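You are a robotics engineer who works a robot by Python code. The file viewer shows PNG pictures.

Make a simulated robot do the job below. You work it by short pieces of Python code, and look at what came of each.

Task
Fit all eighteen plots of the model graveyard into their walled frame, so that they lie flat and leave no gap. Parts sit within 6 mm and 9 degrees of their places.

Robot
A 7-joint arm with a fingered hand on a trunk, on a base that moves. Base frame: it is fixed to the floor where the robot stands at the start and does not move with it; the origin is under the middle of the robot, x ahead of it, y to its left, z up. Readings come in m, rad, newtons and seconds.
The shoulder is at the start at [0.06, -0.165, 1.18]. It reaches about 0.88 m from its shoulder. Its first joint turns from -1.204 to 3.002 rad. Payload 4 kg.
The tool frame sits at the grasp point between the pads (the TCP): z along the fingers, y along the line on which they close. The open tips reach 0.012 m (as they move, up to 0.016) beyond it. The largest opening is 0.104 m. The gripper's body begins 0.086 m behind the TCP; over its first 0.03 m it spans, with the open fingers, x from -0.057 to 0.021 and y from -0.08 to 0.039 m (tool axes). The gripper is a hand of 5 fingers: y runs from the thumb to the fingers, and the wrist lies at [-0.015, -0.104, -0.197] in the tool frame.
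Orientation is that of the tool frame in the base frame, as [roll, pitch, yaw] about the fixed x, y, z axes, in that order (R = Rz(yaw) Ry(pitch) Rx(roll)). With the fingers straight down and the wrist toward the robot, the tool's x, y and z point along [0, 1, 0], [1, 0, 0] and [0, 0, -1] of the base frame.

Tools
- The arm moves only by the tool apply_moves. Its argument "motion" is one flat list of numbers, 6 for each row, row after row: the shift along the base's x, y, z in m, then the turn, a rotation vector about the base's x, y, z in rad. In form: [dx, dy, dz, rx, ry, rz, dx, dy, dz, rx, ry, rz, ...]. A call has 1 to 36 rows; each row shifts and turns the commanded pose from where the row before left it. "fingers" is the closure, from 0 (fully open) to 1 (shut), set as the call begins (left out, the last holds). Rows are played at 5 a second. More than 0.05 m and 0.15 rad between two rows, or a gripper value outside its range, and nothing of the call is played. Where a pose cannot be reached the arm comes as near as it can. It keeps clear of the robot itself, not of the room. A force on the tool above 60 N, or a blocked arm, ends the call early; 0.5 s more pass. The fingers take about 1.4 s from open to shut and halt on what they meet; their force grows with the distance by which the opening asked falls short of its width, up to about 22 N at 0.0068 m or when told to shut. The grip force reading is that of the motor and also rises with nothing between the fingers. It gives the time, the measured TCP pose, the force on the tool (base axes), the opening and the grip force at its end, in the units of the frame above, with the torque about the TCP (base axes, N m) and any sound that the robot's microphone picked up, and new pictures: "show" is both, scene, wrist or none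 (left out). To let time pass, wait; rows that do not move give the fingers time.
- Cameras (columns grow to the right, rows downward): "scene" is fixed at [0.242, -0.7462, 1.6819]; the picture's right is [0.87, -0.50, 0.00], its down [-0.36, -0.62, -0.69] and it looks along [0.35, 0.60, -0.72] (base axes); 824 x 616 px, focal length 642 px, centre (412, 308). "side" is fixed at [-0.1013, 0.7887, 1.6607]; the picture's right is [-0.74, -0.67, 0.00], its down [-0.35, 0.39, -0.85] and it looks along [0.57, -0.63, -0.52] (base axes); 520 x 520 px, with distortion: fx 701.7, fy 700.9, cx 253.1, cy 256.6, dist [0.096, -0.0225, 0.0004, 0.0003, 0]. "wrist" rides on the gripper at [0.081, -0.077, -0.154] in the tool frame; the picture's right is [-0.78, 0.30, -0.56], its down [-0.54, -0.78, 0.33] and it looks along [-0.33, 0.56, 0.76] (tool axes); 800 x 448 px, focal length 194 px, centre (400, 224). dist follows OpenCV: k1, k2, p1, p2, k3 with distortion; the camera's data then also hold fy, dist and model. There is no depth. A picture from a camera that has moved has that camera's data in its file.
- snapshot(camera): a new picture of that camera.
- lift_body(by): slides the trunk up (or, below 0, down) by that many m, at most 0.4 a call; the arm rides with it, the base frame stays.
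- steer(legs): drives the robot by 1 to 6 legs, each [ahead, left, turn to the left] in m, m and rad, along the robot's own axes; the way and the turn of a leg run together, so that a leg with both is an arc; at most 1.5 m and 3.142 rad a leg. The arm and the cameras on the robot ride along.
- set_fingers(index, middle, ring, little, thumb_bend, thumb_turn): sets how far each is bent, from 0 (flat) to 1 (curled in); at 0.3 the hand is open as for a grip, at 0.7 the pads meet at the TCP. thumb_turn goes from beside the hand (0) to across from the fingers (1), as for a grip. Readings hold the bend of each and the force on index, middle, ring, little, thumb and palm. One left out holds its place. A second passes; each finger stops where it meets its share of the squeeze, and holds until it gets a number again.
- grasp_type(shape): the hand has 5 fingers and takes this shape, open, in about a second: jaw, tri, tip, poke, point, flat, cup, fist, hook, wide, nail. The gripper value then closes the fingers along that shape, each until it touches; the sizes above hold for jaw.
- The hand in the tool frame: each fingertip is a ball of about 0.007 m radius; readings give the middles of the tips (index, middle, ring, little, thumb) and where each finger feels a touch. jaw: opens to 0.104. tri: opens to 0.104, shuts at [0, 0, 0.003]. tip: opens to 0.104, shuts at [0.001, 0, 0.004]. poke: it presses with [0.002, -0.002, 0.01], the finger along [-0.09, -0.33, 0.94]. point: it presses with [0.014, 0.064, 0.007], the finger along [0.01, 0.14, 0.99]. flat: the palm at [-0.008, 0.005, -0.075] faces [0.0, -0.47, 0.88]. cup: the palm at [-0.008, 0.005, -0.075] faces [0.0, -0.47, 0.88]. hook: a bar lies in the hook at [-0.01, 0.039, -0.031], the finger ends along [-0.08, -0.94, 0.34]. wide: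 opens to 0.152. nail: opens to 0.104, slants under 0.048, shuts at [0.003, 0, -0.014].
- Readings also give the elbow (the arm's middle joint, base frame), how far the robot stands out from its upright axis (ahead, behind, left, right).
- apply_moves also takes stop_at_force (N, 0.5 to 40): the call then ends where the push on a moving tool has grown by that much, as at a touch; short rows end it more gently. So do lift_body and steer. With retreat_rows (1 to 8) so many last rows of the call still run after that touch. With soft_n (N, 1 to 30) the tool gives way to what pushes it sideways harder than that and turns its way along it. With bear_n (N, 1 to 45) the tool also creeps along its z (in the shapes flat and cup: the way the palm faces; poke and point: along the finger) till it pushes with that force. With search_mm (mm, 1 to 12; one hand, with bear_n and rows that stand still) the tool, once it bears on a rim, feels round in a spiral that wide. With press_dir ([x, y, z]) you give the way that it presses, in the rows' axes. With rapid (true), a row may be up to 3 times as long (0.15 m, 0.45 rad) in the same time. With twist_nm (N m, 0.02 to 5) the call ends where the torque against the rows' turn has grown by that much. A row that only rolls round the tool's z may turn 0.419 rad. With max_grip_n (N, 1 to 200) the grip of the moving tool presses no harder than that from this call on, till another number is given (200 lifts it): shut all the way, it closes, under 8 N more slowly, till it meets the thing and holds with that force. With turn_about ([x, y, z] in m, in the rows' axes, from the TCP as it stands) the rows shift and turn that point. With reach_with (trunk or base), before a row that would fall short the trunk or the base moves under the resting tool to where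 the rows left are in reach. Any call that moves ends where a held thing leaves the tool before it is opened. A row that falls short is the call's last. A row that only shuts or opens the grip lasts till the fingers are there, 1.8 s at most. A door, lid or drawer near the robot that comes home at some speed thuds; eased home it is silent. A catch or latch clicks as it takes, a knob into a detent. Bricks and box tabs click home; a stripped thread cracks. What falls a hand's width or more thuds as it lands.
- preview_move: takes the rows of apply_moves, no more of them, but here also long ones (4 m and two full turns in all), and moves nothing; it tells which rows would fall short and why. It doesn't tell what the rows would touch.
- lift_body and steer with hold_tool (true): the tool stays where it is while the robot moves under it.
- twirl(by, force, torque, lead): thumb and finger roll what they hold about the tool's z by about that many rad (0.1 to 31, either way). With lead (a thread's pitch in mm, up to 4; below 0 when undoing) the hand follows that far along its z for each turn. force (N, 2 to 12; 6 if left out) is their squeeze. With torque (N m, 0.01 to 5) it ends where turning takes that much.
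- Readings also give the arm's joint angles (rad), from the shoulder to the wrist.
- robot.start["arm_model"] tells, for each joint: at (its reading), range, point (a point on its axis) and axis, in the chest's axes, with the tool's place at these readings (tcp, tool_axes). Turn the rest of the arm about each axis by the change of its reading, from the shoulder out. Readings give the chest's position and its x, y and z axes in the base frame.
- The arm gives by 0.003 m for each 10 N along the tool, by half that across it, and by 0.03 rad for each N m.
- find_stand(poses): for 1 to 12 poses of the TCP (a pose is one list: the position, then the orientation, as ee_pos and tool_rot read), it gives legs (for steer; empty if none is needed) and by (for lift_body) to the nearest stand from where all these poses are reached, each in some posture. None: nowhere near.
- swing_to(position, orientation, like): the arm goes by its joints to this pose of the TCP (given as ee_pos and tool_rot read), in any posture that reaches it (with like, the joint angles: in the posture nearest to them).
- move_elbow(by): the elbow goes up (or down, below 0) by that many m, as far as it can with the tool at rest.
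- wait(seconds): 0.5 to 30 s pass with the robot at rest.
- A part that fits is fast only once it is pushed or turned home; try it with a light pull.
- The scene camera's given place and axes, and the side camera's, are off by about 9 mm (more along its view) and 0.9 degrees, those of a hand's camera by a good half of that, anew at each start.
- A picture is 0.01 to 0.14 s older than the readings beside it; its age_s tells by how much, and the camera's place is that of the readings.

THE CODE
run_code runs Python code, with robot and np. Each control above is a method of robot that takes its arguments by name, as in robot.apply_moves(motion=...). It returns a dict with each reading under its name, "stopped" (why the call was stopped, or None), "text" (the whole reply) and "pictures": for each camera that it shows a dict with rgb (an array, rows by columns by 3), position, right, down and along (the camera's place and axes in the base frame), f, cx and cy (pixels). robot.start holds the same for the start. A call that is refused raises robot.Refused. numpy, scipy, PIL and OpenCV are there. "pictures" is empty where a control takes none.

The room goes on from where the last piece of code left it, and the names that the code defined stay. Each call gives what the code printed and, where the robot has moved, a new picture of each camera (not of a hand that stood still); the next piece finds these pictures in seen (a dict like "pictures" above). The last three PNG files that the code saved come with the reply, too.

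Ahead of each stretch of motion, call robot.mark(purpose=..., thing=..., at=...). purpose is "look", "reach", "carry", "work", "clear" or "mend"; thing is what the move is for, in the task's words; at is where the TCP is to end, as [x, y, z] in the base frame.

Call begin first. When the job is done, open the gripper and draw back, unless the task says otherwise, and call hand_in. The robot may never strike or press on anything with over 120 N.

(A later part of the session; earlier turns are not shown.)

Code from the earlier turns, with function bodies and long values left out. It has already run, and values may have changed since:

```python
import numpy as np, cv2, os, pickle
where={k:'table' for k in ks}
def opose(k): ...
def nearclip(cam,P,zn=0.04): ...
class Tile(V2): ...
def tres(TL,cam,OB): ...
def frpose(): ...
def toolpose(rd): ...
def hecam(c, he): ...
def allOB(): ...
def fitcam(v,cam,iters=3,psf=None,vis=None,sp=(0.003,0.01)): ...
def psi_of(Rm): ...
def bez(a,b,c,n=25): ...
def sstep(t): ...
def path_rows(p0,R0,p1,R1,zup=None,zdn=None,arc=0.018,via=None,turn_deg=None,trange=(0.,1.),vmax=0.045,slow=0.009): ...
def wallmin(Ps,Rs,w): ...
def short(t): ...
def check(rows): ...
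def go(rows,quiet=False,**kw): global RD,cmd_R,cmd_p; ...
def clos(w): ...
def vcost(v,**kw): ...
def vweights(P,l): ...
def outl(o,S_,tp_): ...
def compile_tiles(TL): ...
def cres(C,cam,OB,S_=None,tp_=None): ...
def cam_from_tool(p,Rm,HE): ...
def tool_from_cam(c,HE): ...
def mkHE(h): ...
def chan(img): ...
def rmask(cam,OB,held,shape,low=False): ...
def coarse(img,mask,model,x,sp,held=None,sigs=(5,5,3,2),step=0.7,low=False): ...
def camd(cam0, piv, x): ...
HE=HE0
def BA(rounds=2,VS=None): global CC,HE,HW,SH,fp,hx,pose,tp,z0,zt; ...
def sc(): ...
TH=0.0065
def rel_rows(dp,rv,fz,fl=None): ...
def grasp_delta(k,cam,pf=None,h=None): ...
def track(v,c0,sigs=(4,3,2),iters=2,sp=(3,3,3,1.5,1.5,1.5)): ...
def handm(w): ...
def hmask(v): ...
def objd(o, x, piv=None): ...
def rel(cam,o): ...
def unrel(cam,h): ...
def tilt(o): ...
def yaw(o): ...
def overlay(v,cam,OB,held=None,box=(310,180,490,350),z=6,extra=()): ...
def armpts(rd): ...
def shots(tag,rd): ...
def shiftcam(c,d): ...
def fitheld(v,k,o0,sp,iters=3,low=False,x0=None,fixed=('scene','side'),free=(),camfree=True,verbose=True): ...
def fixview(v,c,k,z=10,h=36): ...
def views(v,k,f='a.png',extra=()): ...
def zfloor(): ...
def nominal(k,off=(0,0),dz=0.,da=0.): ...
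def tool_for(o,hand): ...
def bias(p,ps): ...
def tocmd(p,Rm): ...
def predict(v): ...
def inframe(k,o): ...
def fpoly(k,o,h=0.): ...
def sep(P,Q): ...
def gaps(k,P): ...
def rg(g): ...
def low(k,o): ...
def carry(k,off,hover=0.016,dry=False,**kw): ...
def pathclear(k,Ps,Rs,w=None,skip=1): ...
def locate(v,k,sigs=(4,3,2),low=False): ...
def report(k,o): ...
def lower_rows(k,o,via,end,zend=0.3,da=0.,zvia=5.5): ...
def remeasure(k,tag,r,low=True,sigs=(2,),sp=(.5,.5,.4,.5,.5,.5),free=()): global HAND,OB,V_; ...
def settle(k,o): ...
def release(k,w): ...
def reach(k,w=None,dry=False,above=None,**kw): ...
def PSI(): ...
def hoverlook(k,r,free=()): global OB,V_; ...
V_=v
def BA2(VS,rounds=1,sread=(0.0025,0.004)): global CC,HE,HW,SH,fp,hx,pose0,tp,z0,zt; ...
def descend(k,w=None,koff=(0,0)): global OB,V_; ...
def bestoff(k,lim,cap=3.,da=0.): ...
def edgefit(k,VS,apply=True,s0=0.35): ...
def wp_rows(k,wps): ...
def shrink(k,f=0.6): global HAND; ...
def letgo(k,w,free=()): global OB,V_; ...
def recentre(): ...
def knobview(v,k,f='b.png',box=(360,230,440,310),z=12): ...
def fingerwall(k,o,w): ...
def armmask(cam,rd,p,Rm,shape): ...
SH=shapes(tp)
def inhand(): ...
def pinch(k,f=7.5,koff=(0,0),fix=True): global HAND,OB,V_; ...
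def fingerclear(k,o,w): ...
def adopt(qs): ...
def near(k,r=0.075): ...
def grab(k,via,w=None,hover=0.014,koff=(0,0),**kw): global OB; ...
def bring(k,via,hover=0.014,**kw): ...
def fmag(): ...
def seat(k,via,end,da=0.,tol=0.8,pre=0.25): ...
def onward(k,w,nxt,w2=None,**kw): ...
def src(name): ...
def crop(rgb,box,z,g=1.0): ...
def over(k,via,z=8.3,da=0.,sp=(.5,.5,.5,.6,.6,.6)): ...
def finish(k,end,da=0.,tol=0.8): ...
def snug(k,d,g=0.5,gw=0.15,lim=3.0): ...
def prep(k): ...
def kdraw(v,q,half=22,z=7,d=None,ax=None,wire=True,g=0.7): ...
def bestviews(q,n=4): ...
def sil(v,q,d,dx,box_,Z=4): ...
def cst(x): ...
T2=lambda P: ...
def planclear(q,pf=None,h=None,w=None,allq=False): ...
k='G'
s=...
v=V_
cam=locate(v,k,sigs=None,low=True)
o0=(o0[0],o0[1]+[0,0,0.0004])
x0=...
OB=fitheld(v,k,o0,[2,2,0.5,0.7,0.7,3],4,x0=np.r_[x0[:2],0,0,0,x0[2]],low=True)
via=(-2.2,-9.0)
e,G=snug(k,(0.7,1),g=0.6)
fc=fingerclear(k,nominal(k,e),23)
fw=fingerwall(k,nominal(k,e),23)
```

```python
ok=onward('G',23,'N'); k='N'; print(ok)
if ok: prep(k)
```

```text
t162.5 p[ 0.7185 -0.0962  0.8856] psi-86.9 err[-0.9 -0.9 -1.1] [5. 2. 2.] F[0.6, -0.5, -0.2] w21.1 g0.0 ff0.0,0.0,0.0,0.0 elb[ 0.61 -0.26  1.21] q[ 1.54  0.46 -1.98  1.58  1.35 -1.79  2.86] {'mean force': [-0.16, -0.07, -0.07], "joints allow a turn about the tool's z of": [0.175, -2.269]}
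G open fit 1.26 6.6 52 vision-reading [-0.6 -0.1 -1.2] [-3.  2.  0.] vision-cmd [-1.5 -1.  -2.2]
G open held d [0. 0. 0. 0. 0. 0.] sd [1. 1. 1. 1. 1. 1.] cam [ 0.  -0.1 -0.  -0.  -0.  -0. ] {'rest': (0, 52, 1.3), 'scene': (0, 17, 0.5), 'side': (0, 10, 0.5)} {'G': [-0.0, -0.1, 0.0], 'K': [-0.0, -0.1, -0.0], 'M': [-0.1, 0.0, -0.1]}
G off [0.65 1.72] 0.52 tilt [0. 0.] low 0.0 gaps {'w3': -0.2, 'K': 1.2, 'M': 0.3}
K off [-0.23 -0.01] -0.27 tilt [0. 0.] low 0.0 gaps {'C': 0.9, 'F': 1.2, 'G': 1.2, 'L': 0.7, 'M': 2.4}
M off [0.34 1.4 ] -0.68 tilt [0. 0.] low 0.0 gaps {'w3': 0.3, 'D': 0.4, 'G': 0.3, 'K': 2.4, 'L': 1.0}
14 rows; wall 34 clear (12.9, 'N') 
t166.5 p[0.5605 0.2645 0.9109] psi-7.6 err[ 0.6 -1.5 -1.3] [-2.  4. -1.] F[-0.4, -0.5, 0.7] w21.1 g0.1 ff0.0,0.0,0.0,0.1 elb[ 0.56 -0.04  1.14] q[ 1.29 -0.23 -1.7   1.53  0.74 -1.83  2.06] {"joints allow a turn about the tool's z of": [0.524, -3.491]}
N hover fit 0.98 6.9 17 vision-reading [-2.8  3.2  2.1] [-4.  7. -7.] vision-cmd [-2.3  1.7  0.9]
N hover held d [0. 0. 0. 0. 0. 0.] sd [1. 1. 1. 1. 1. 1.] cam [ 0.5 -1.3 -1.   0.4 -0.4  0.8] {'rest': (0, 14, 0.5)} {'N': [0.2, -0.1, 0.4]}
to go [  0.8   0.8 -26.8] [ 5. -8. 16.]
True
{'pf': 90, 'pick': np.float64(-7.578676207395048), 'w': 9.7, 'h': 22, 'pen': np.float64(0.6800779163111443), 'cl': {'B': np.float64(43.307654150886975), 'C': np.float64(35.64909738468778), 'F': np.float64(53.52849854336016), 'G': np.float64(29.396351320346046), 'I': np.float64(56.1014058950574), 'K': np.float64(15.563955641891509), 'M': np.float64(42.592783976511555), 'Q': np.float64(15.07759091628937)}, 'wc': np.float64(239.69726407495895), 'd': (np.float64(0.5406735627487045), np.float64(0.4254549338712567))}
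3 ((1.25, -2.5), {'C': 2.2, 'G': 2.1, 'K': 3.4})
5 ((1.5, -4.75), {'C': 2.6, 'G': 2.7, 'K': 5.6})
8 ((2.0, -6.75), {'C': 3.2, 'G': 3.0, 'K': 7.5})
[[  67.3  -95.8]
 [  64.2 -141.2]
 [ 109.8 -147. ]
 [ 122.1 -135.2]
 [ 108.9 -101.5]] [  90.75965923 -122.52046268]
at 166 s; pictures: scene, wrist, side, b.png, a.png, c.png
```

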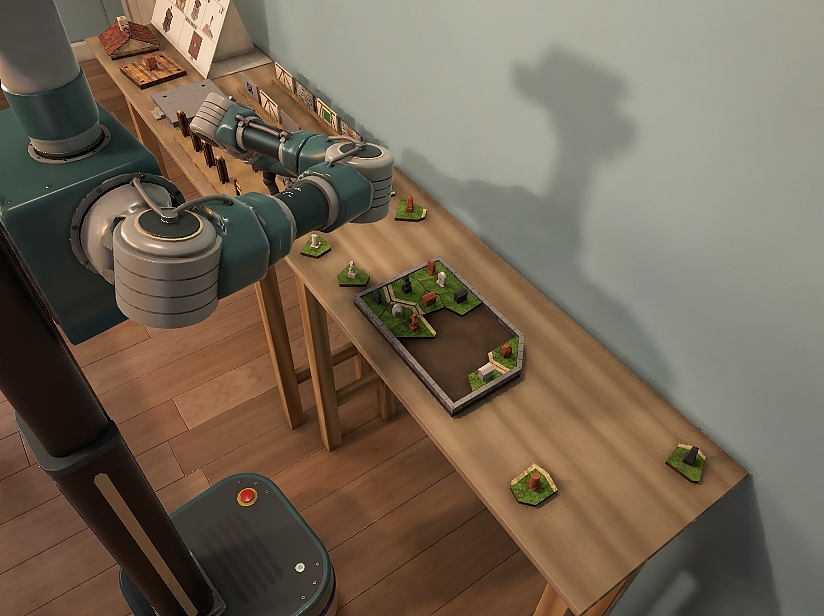

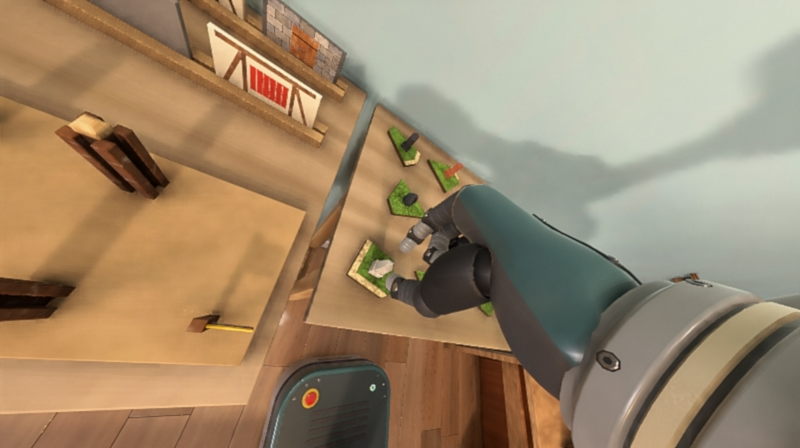

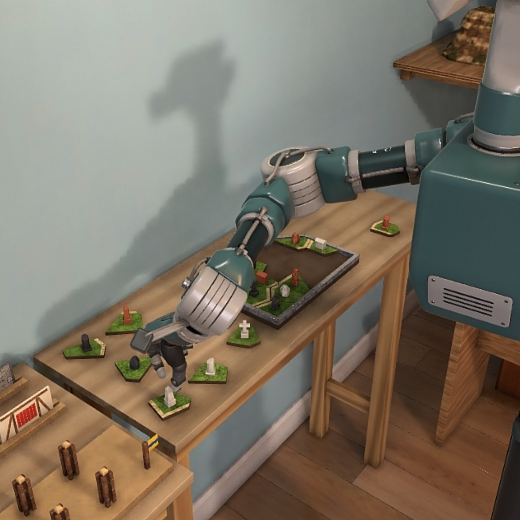

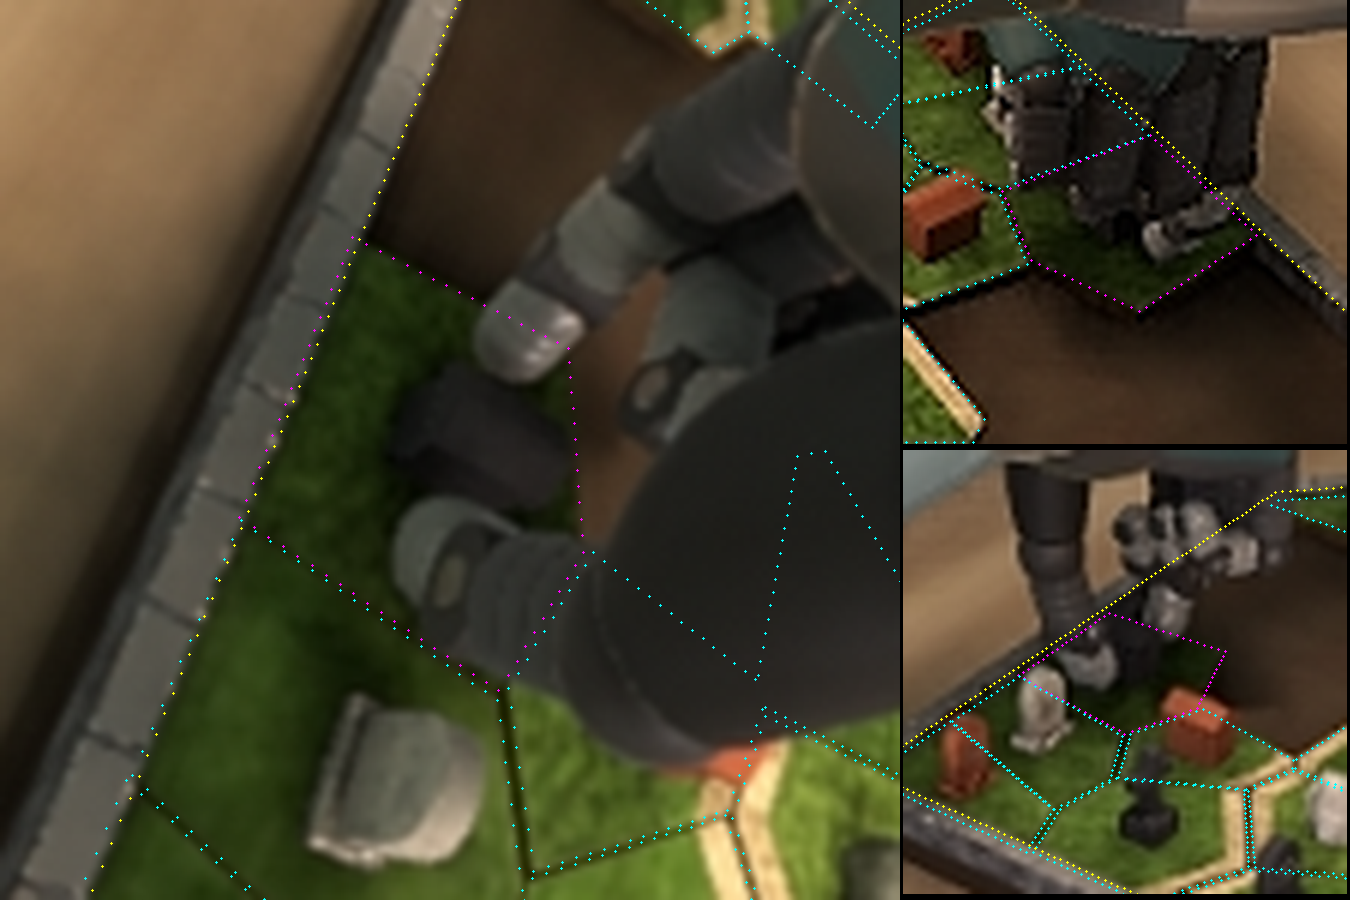

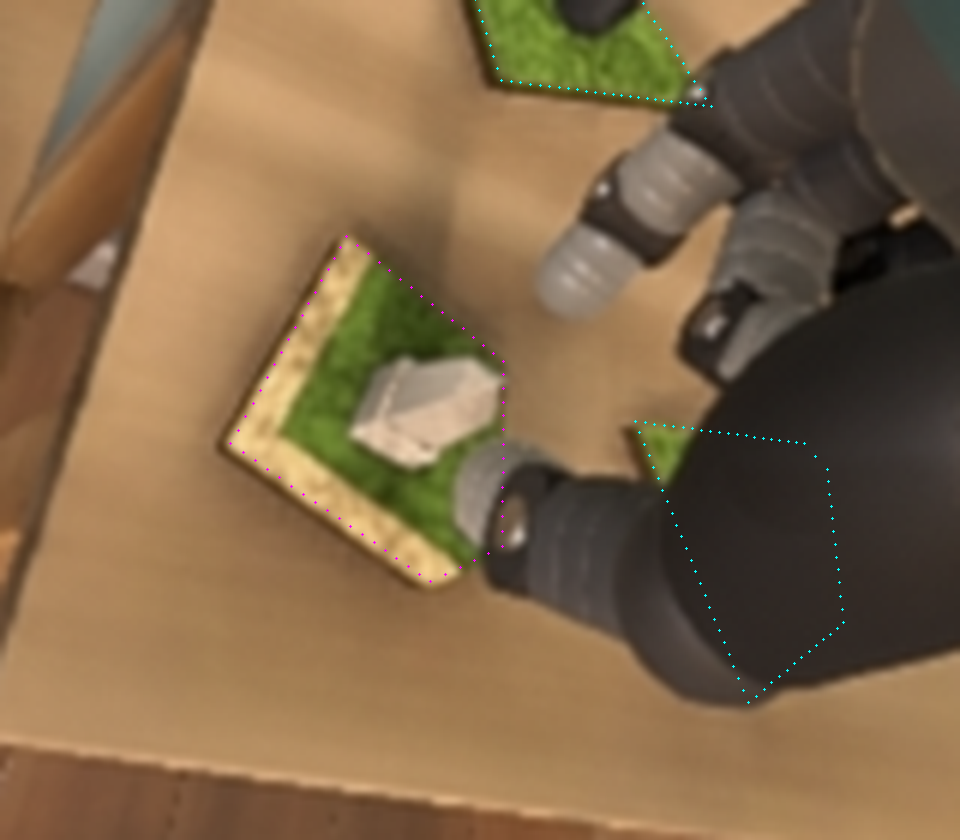

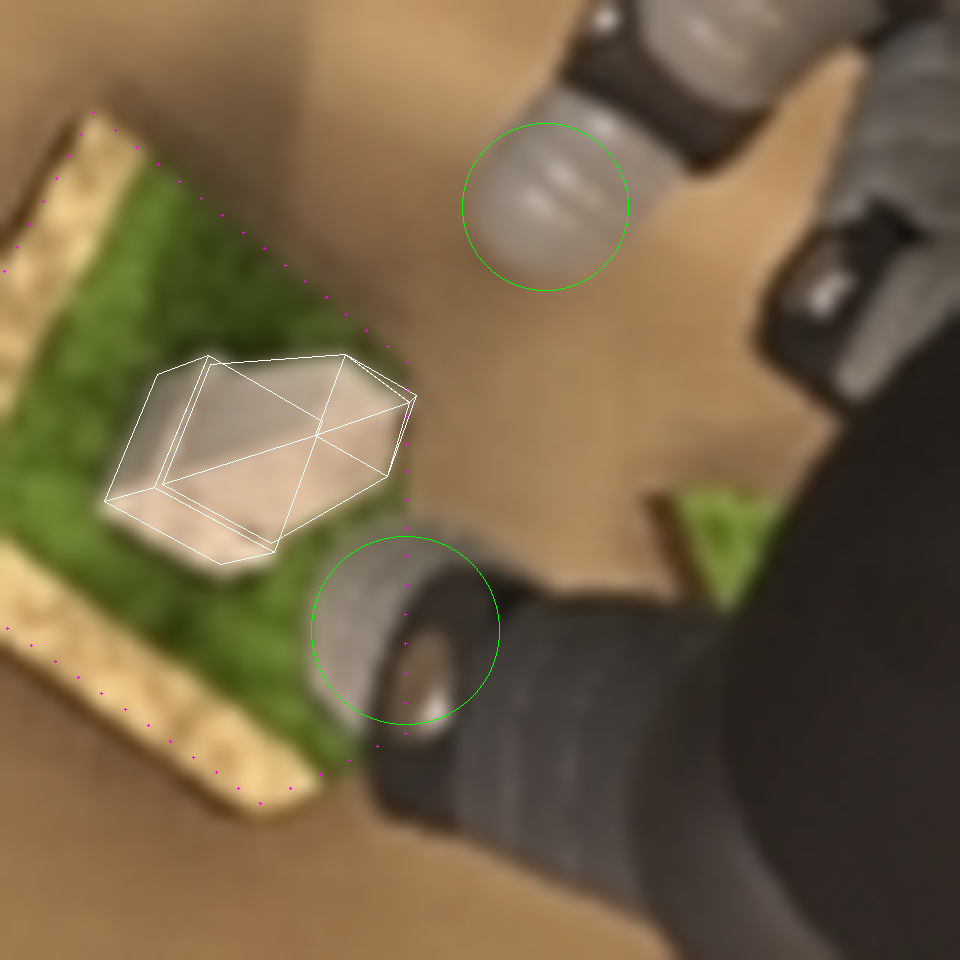

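```python
o=grab('N',(2.0,-7.0),hover=0.013)
```

```text
t167.5 p[0.5592 0.2661 0.8833] psi-6.5 err[-1.5 -0.8 -2. ] [-3.  2.  2.] F[-0.9, -0.2, 0.1] w21.1 g0.1 ff0.0,0.0,0.1,0.1 elb[ 0.55 -0.04  1.09] q[ 1.16 -0.22 -1.67  1.5   0.58 -1.83  1.99] {"joints allow a turn about the tool's z of": [0.524, -1.745]}
N down fit 0.98 7.1 15 vision-reading [-1.9  3.2  3.5] [ -3.  10. -10.] vision-cmd [-3.4  2.4  1.4]
left to go, tool axes [-1.8  1.8  1.5] [ 0. -3.  4.]
N edges [ 0.09  0.06  0.07 -0.02  0.07] pose [-0.28  0.41 -0.08]
t169.2 p[0.5617 0.2637 0.8811] psi-6.5 err[-0.3 -1.5 -2.7] [-3.  3. -0.] F[-0.1, 0.0, 0.3] w5.0 g7.4 ff7.2,0.0,0.0,7.4 elb[ 0.55 -0.04  1.1 ] q[ 1.16 -0.22 -1.67  1.5   0.58 -1.83  1.98] {'mean force': [-0.01, 0.04, 0.11], 'touch': [[0.001, 0.0043, 0.0038], None, None, None, [-0.0001, -0.0052, 0.003]], "joints allow a turn about the tool's z of": [0.524, -1.745]}
N shut fit 0.66 6.0 12 vision-reading [-0.8  2.3  1.4] [-3.  3. -4.] vision-cmd [-1.2  0.8 -1.3]
N shut held d [ 1.84 -1.64 -0.71  0.21  0.34  2.71] sd [0.26 0.29 0.43 0.36 0.27 0.19] cam [ 0.5 -0.2 -1.  -0.5 -0.6  0. ] {'held': (8, 8, 1.2), 'rest': (0, 11, 0.6), 'side': (6, 12, 0.6)} {}
tilt [ 0.7 -0.4] lowest corner over table -0.47 in hand [ 0.4 -1.1 21.4] [0.0012, 0.0079, 0.0035] [-0.0006, -0.0108, 0.003]
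18 rows; wall 133 clear (18.7, 'K') 
t173.8 p[ 0.6729 -0.1287  0.906 ] psi89.6 err[ 1.1 -2.2 -0.8] [-2.  0. -1.] F[0.0, 0.3, 0.2] w4.3 g7.8 ff7.0,0.1,0.1,7.1 elb[ 0.48 -0.46  1.2 ] q[ 1.36  1.17 -1.69  1.85  1.93 -0.82 -0.94] {'touch': [[0.0012, 0.0043, 0.0041], None, None, None, [0.0002, -0.0061, 0.0033]], "joints allow a turn about the tool's z of": [3.142, -2.618]}
N over fit 0.92 6.5 56 vision-reading [-0.5  0.5 -0.9] [1. 2. 1.] vision-cmd [ 0.6 -1.7 -1.7]
N over held d [-0.55 -0.23  0.03 -0.79 -0.23 -0.4 ] sd [0.14 0.15 0.31 0.25 0.35 0.15] cam [ 0.1 -0.1 -0.1  0.2 -0.   0.2] {'held': (8, 8, 0.9), 'rest': (0, 54, 1.0), 'scene': (1, 3, 0.5), 'side': (5, 15, 0.6)} {'C': [0.0, -0.1, -0.1], 'G': [0.1, 0.0, 0.0], 'K': [0.2, -0.2, -0.2]}
N off [  1.82 -10.05] -0.78 tilt [-0.3  1.6] low 10.87 gaps {'C': 3.1, 'G': 4.3}
[ 1.1 -1.3 21.2] {'C': (array([ 0.27, -0.05]), 0.16), 'G': (array([0.73, 1.72]), 0.59), 'K': (array([-0.04, -0.18]), -0.56)}
at 174 s; pictures: scene, wrist, side, c.png, a.png, b.png
```

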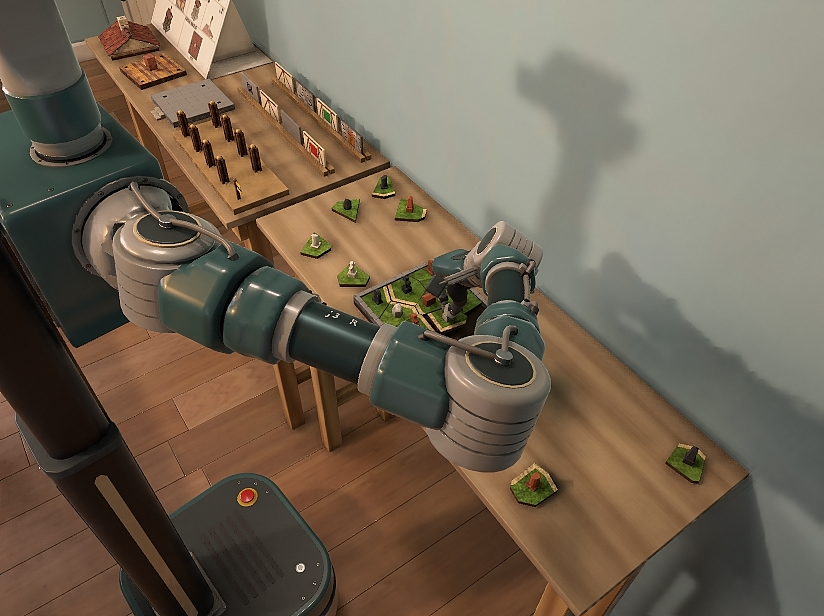

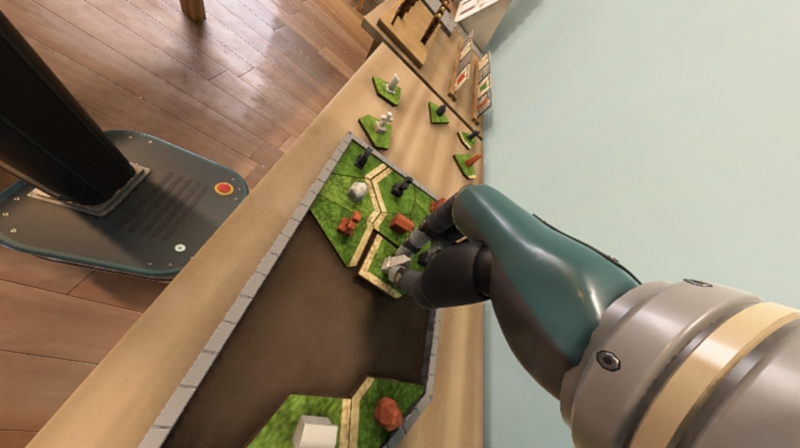

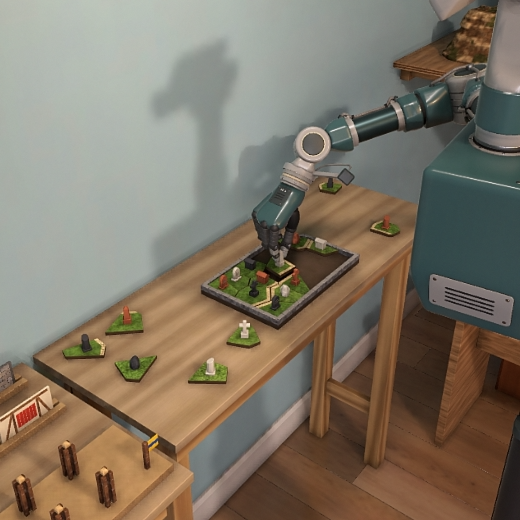

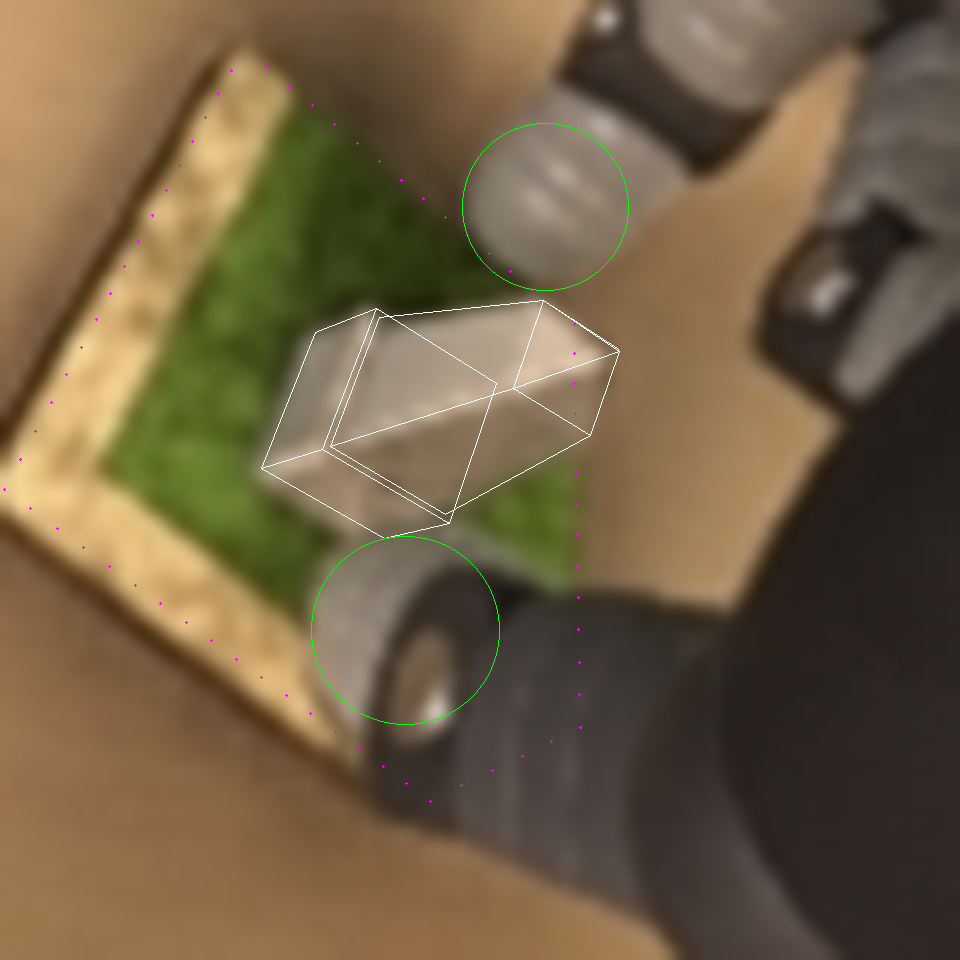

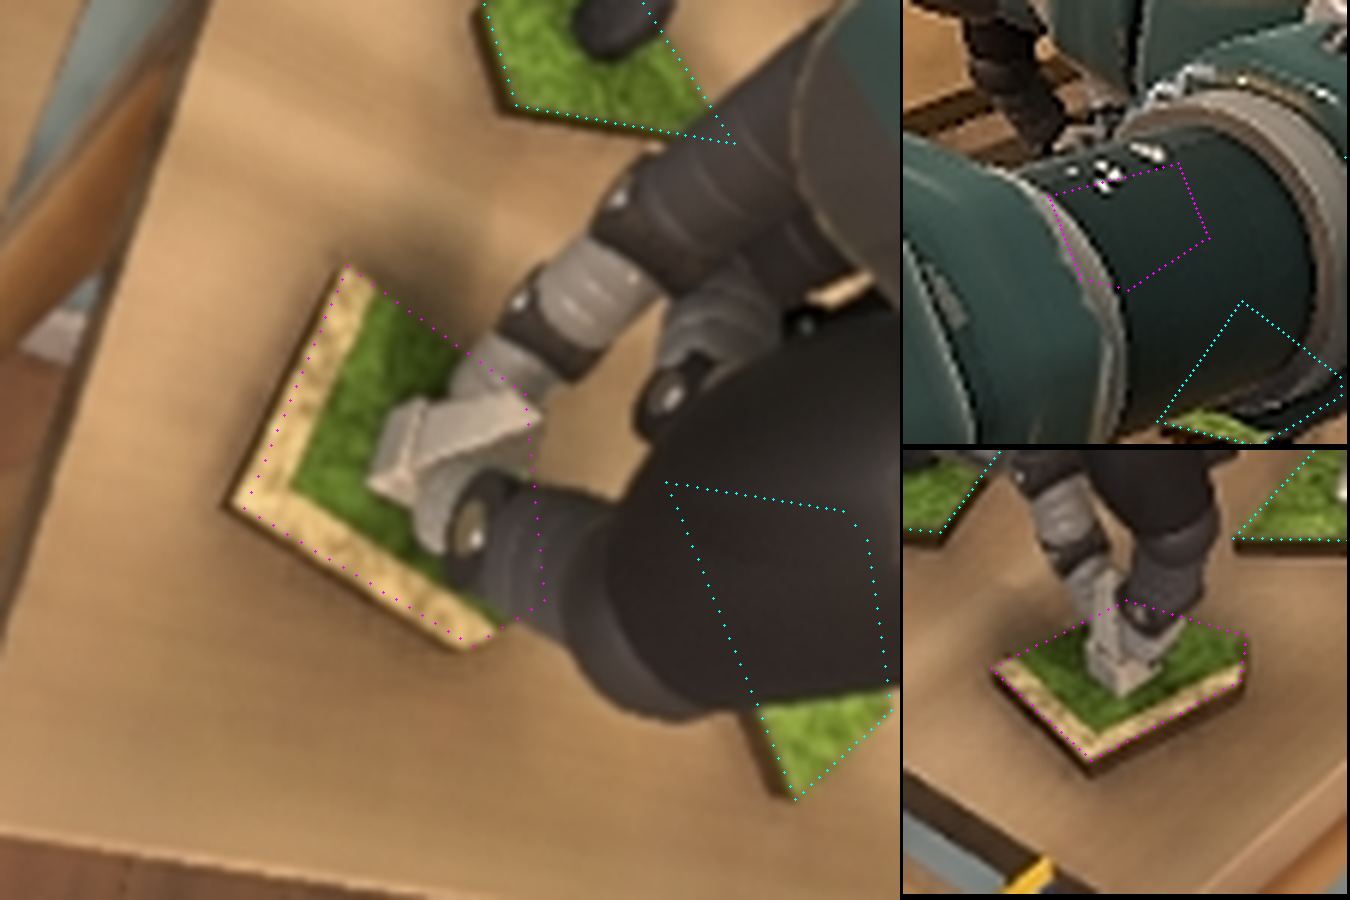

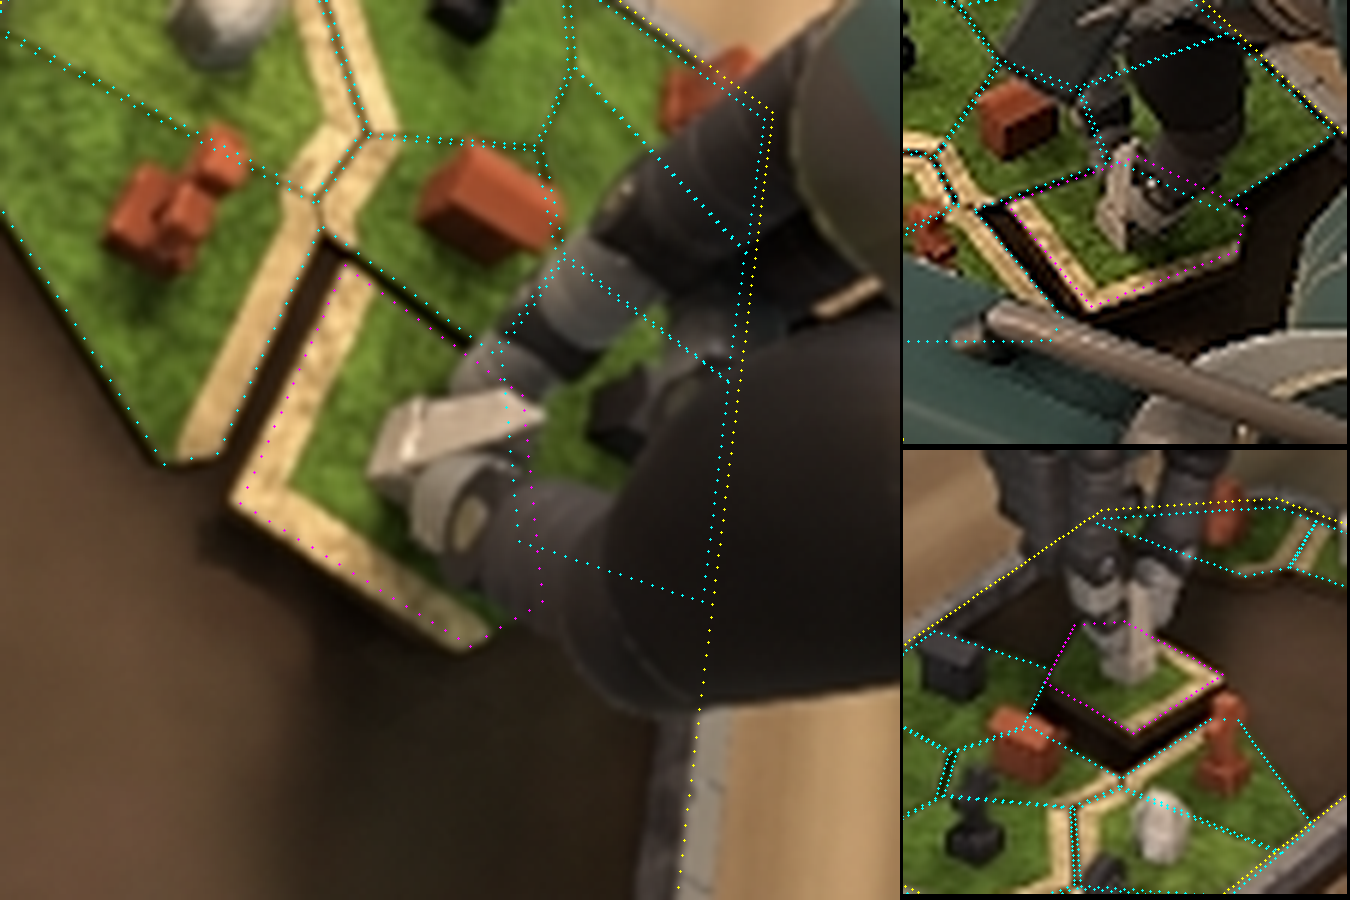

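```python
via=(2.4,-8.5); e,G=snug(k,(0,1),g=0.7); print(rg(gaps(k,SH[k]+np.array(via))),e,G)
e=np.array([0.6,0.3]); print(rg(gaps(k,SH[k]+e)))
fc=fingerclear(k,nominal(k,e),18); print(fc)
if min(fc.values())>2: print(seat(k,via,e,pre=0.3))
```

```text
{'C': 3.7, 'G': 3.4} [0. 0.] {'C': 0.7, 'F': 6.7, 'G': 2.4, 'K': 0.8}
{'C': 1.3, 'F': 6.4, 'G': 1.8, 'K': 0.5}
{'C': 41.5, 'F': 53.1, 'G': 28.5, 'K': 10.9}
gaps via {'C': 3.7, 'G': 3.4} end {'C': 1.3, 'F': 6.4, 'G': 1.8, 'K': 0.5} fingers {'C': 41.2, 'F': 53.9, 'G': 28.4, 'K': 12.9} 72.7
t174.9 p[ 0.6707 -0.1197  0.8952] psi90.5 err[ 0.2 -0.4 -1.3] [-1. -6.  1.] F[-0.6, 0.5, 0.7] w4.3 g7.6 ff7.0,0.0,0.1,7.2 elb[ 0.48 -0.46  1.19] q[ 1.32  1.15 -1.68  1.84  1.95 -0.78 -0.97] {'touch': [[0.0013, 0.0039, 0.0046], None, None, None, [0.0003, -0.0047, 0.0029]], "joints allow a turn about the tool's z of": [0.524, -2.618]}
N low fit 1.05 6.5 53 vision-reading [ 0.5  1.  -0.8] [ 2.  1. -0.] vision-cmd [ 0.7  0.6 -2.1]
N low held d [-0.24 -0.31  0.42  0.03 -0.86 -0.08] sd [0.16 0.17 0.36 0.33 0.46 0.16] cam [ 0.2 -0.1 -0.1  0.2  0.1  0.2] {'held': (8, 8, 1.2), 'rest': (0, 53, 1.1), 'scene': (0, 2, 0.6), 'side': (2, 12, 0.5)} {'C': [0.0, 0.0, -0.1], 'G': [0.1, 0.0, 0.0], 'K': [0.2, 0.1, 0.2]}
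N off [ 1.14 -0.2 ] -0.19 tilt [-2.  -0.1] low 0.56 gaps {'C': 2.1, 'F': 7.1, 'G': 1.2, 'K': 0.9}
t175.7 p[ 0.6696 -0.1175  0.8924] psi90.4 err[-0.7  1.3 -2.6] [ 4. -4. -4.] F[-0.4, -0.1, 1.6] w4.1 g7.8 ff7.0,0.1,0.0,7.2 elb[ 0.48 -0.46  1.19] q[ 1.32  1.14 -1.68  1.82  1.96 -0.8  -0.98] {'touch': [[0.0006, 0.0037, 0.0044], None, None, None, [0.0001, -0.0066, 0.004]], "joints allow a turn about the tool's z of": [0.524, -2.618]}
N set fit 1.54 6.9 53 vision-reading [0.3 0.3 0. ] [ 7. -4.  1.] vision-cmd [-0.5  1.6 -2.5]
N set held d [ 0.49 -0.24  0.25  0.13 -1.92 -0.03] sd [0.16 0.17 0.33 0.33 0.62 0.18] cam [ 0.  -0.2  0.5 -0.4 -0.   0.1] {'held': (8, 8, 1.5), 'rest': (0, 54, 1.4), 'scene': (0, 2, 0.6), 'side': (2, 12, 0.5)} {'C': [-0.4, 0.4, 0.0], 'G': [0.1, 0.0, 0.0], 'K': [-0.2, -0.0, -0.3]}
N off [-0.05  1.34] -0.28 tilt [-3.9 -0.7] low -2.04 gaps {'C': 1.1, 'F': 5.9, 'G': 1.6, 'K': -0.4}
False
at 176 s; pictures: scene, wrist, side, a.png
```

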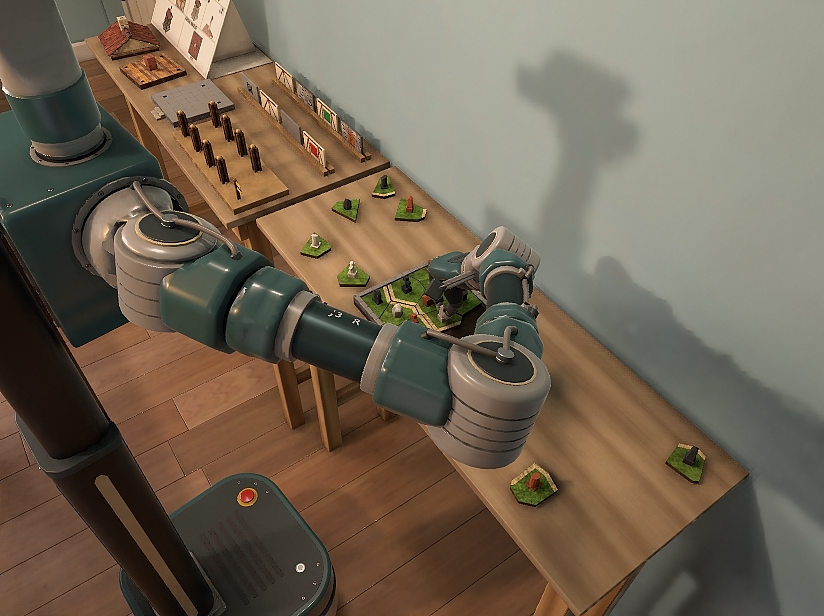

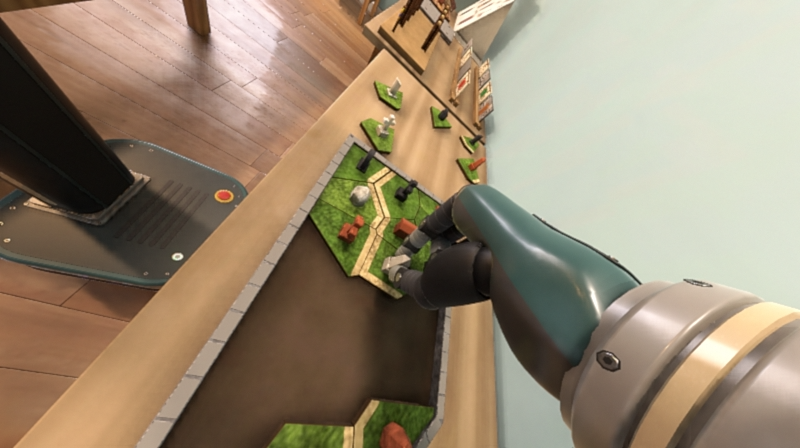

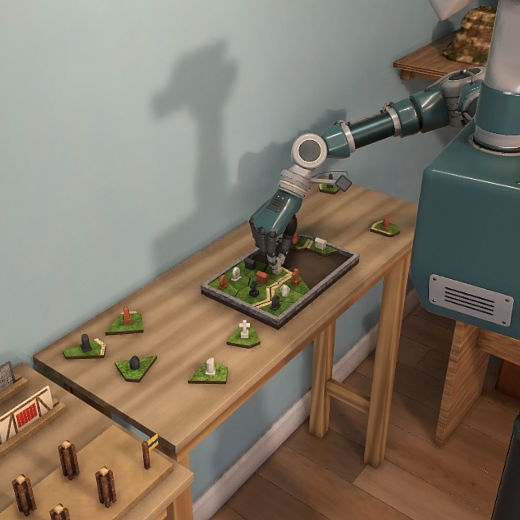

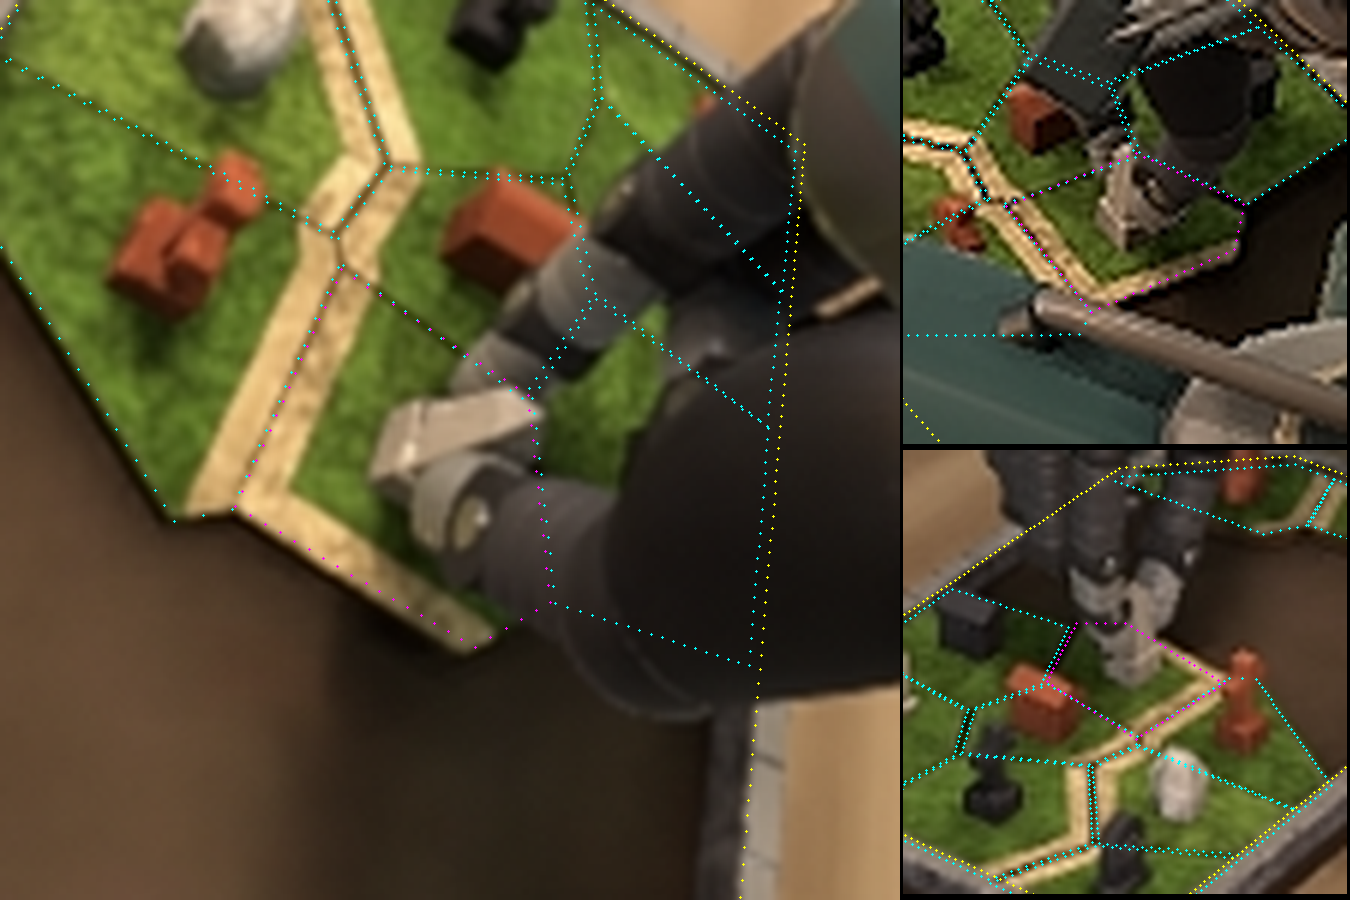

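```python
print(zfloor()+TH, tool_from_cam(V_['cam'],HE)[0][2]-0.0212)
ok=onward('N',19,'I',w2=32); k='I'; print(ok)
if ok: prep(k)
```

```text
0.8720066383558084 0.8717828179775127
t177.2 p[ 0.6698 -0.118   0.8919] psi90.4 err[-0.5  0.8 -3.1] [ 4. -2. -4.] F[0.2, 0.4, -0.2] w19.6 g0.1 ff0.1,0.1,0.0,0.1 elb[ 0.48 -0.46  1.19] q[ 1.32  1.14 -1.68  1.82  1.97 -0.8  -0.98] {'mean force': [0.3, -0.31, 0.47], "joints allow a turn about the tool's z of": [0.524, -2.618]}
N open fit 1.27 6.6 59 vision-reading [ 0.4 -0.2  1. ] [ 2. -2.  2.] vision-cmd [-0.1  0.6 -2. ]
N open held d [0. 0. 0. 0. 0. 0.] sd [1. 1. 1. 1. 1. 1.] cam [ 0.1 -0.4  0.2 -0.1  0.6  0.1] {'rest': (0, 59, 1.1), 'scene': (0, 3, 0.5), 'side': (0, 11, 0.5)} {'N': [-0.4, -0.2, -0.4], 'C': [-0.0, -0.3, -0.1], 'G': [0.1, 0.0, 0.0], 'K': [0.2, -0.2, 0.1]}
N off [-0.05  1.19] -1.0 tilt [0. 0.] low 0.0 gaps {'C': 0.8, 'F': 5.7, 'G': 2.0, 'K': -0.5}
C off [-0.16  0.17] -0.08 tilt [0. 0.] low 0.0 gaps {'w0': 0.5, 'F': 0.7, 'K': 1.4, 'N': 0.8}
G off [0.91 1.78] 0.64 tilt [0. 0.] low 0.0 gaps {'w3': -0.5, 'K': 0.9, 'M': 0.2, 'N': 2.0}
K off [ 0.14 -0.33] -0.52 tilt [0. 0.] low 0.0 gaps {'C': 1.4, 'F': 1.6, 'G': 0.9, 'L': 1.1, 'M': 2.3, 'N': -0.5}
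13 rows; wall 111 clear (10.3, 'N') 
t180.3 p[0.67   0.2443 0.8924] psi72.0 err[ 0.6 -1.9 -3.4] [ 2. -3.  5.] F[-0.1, -0.4, 0.3] w31.4 g0.1 ff0.0,0.0,0.0,0.0 elb[ 0.61 -0.17  1.17] q[ 1.41  0.18 -1.77  1.46  1.19 -0.7   0.39] {"joints allow a turn about the tool's z of": [2.269, -1.396]}
I hover fit 0.82 5.9 28 vision-reading [-0.4  1.9 -0.7] [-6.  4. -2.] vision-cmd [ 0.1 -0.  -4.1]
I hover held d [0. 0. 0. 0. 0. 0.] sd [1. 1. 1. 1. 1. 1.] cam [ 0.  -0.2 -0.2  0.6 -0.6  0. ] {'rest': (0, 28, 1.0)} {'I': [0.1, -0.2, 0.1]}
to go [ -0.9   2.2 -18.8] [-3.  3. -2.]
True
{'pf': -75, 'pick': np.float64(71.69281219259743), 'w': 18, 'h': 9.5, 'pen': np.float64(0.9483986730221388), 'cl': {'C': np.float64(9.214373723249619), 'F': np.float64(47.38511367473753), 'H': np.float64(45.12732240592895), 'N': np.float64(60.1355960840651), 'P': np.float64(4.748785301266759), 'Q': np.float64(35.8737187109966)}, 'wc': np.float64(108.45510495232337), 'd': (np.float64(0.5439227337103917), np.float64(0.3355706741354937))}
3 ((1.5, -2.25), {'w0': 2.2, 'C': 2.4})
5 ((2.5, -3.75), {'w0': 3.2, 'C': 3.1})
8 ((2.5, -3.75), {'w0': 3.2, 'C': 3.1})
[[   0.7 -111.5]
 [   0.7 -182.9]
 [  45.9 -168.9]
 [  54.4 -147.5]] [  21.35878178 -150.74235849]
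at 180 s; pictures: scene, wrist, side, b.png, a.png, c.png
```

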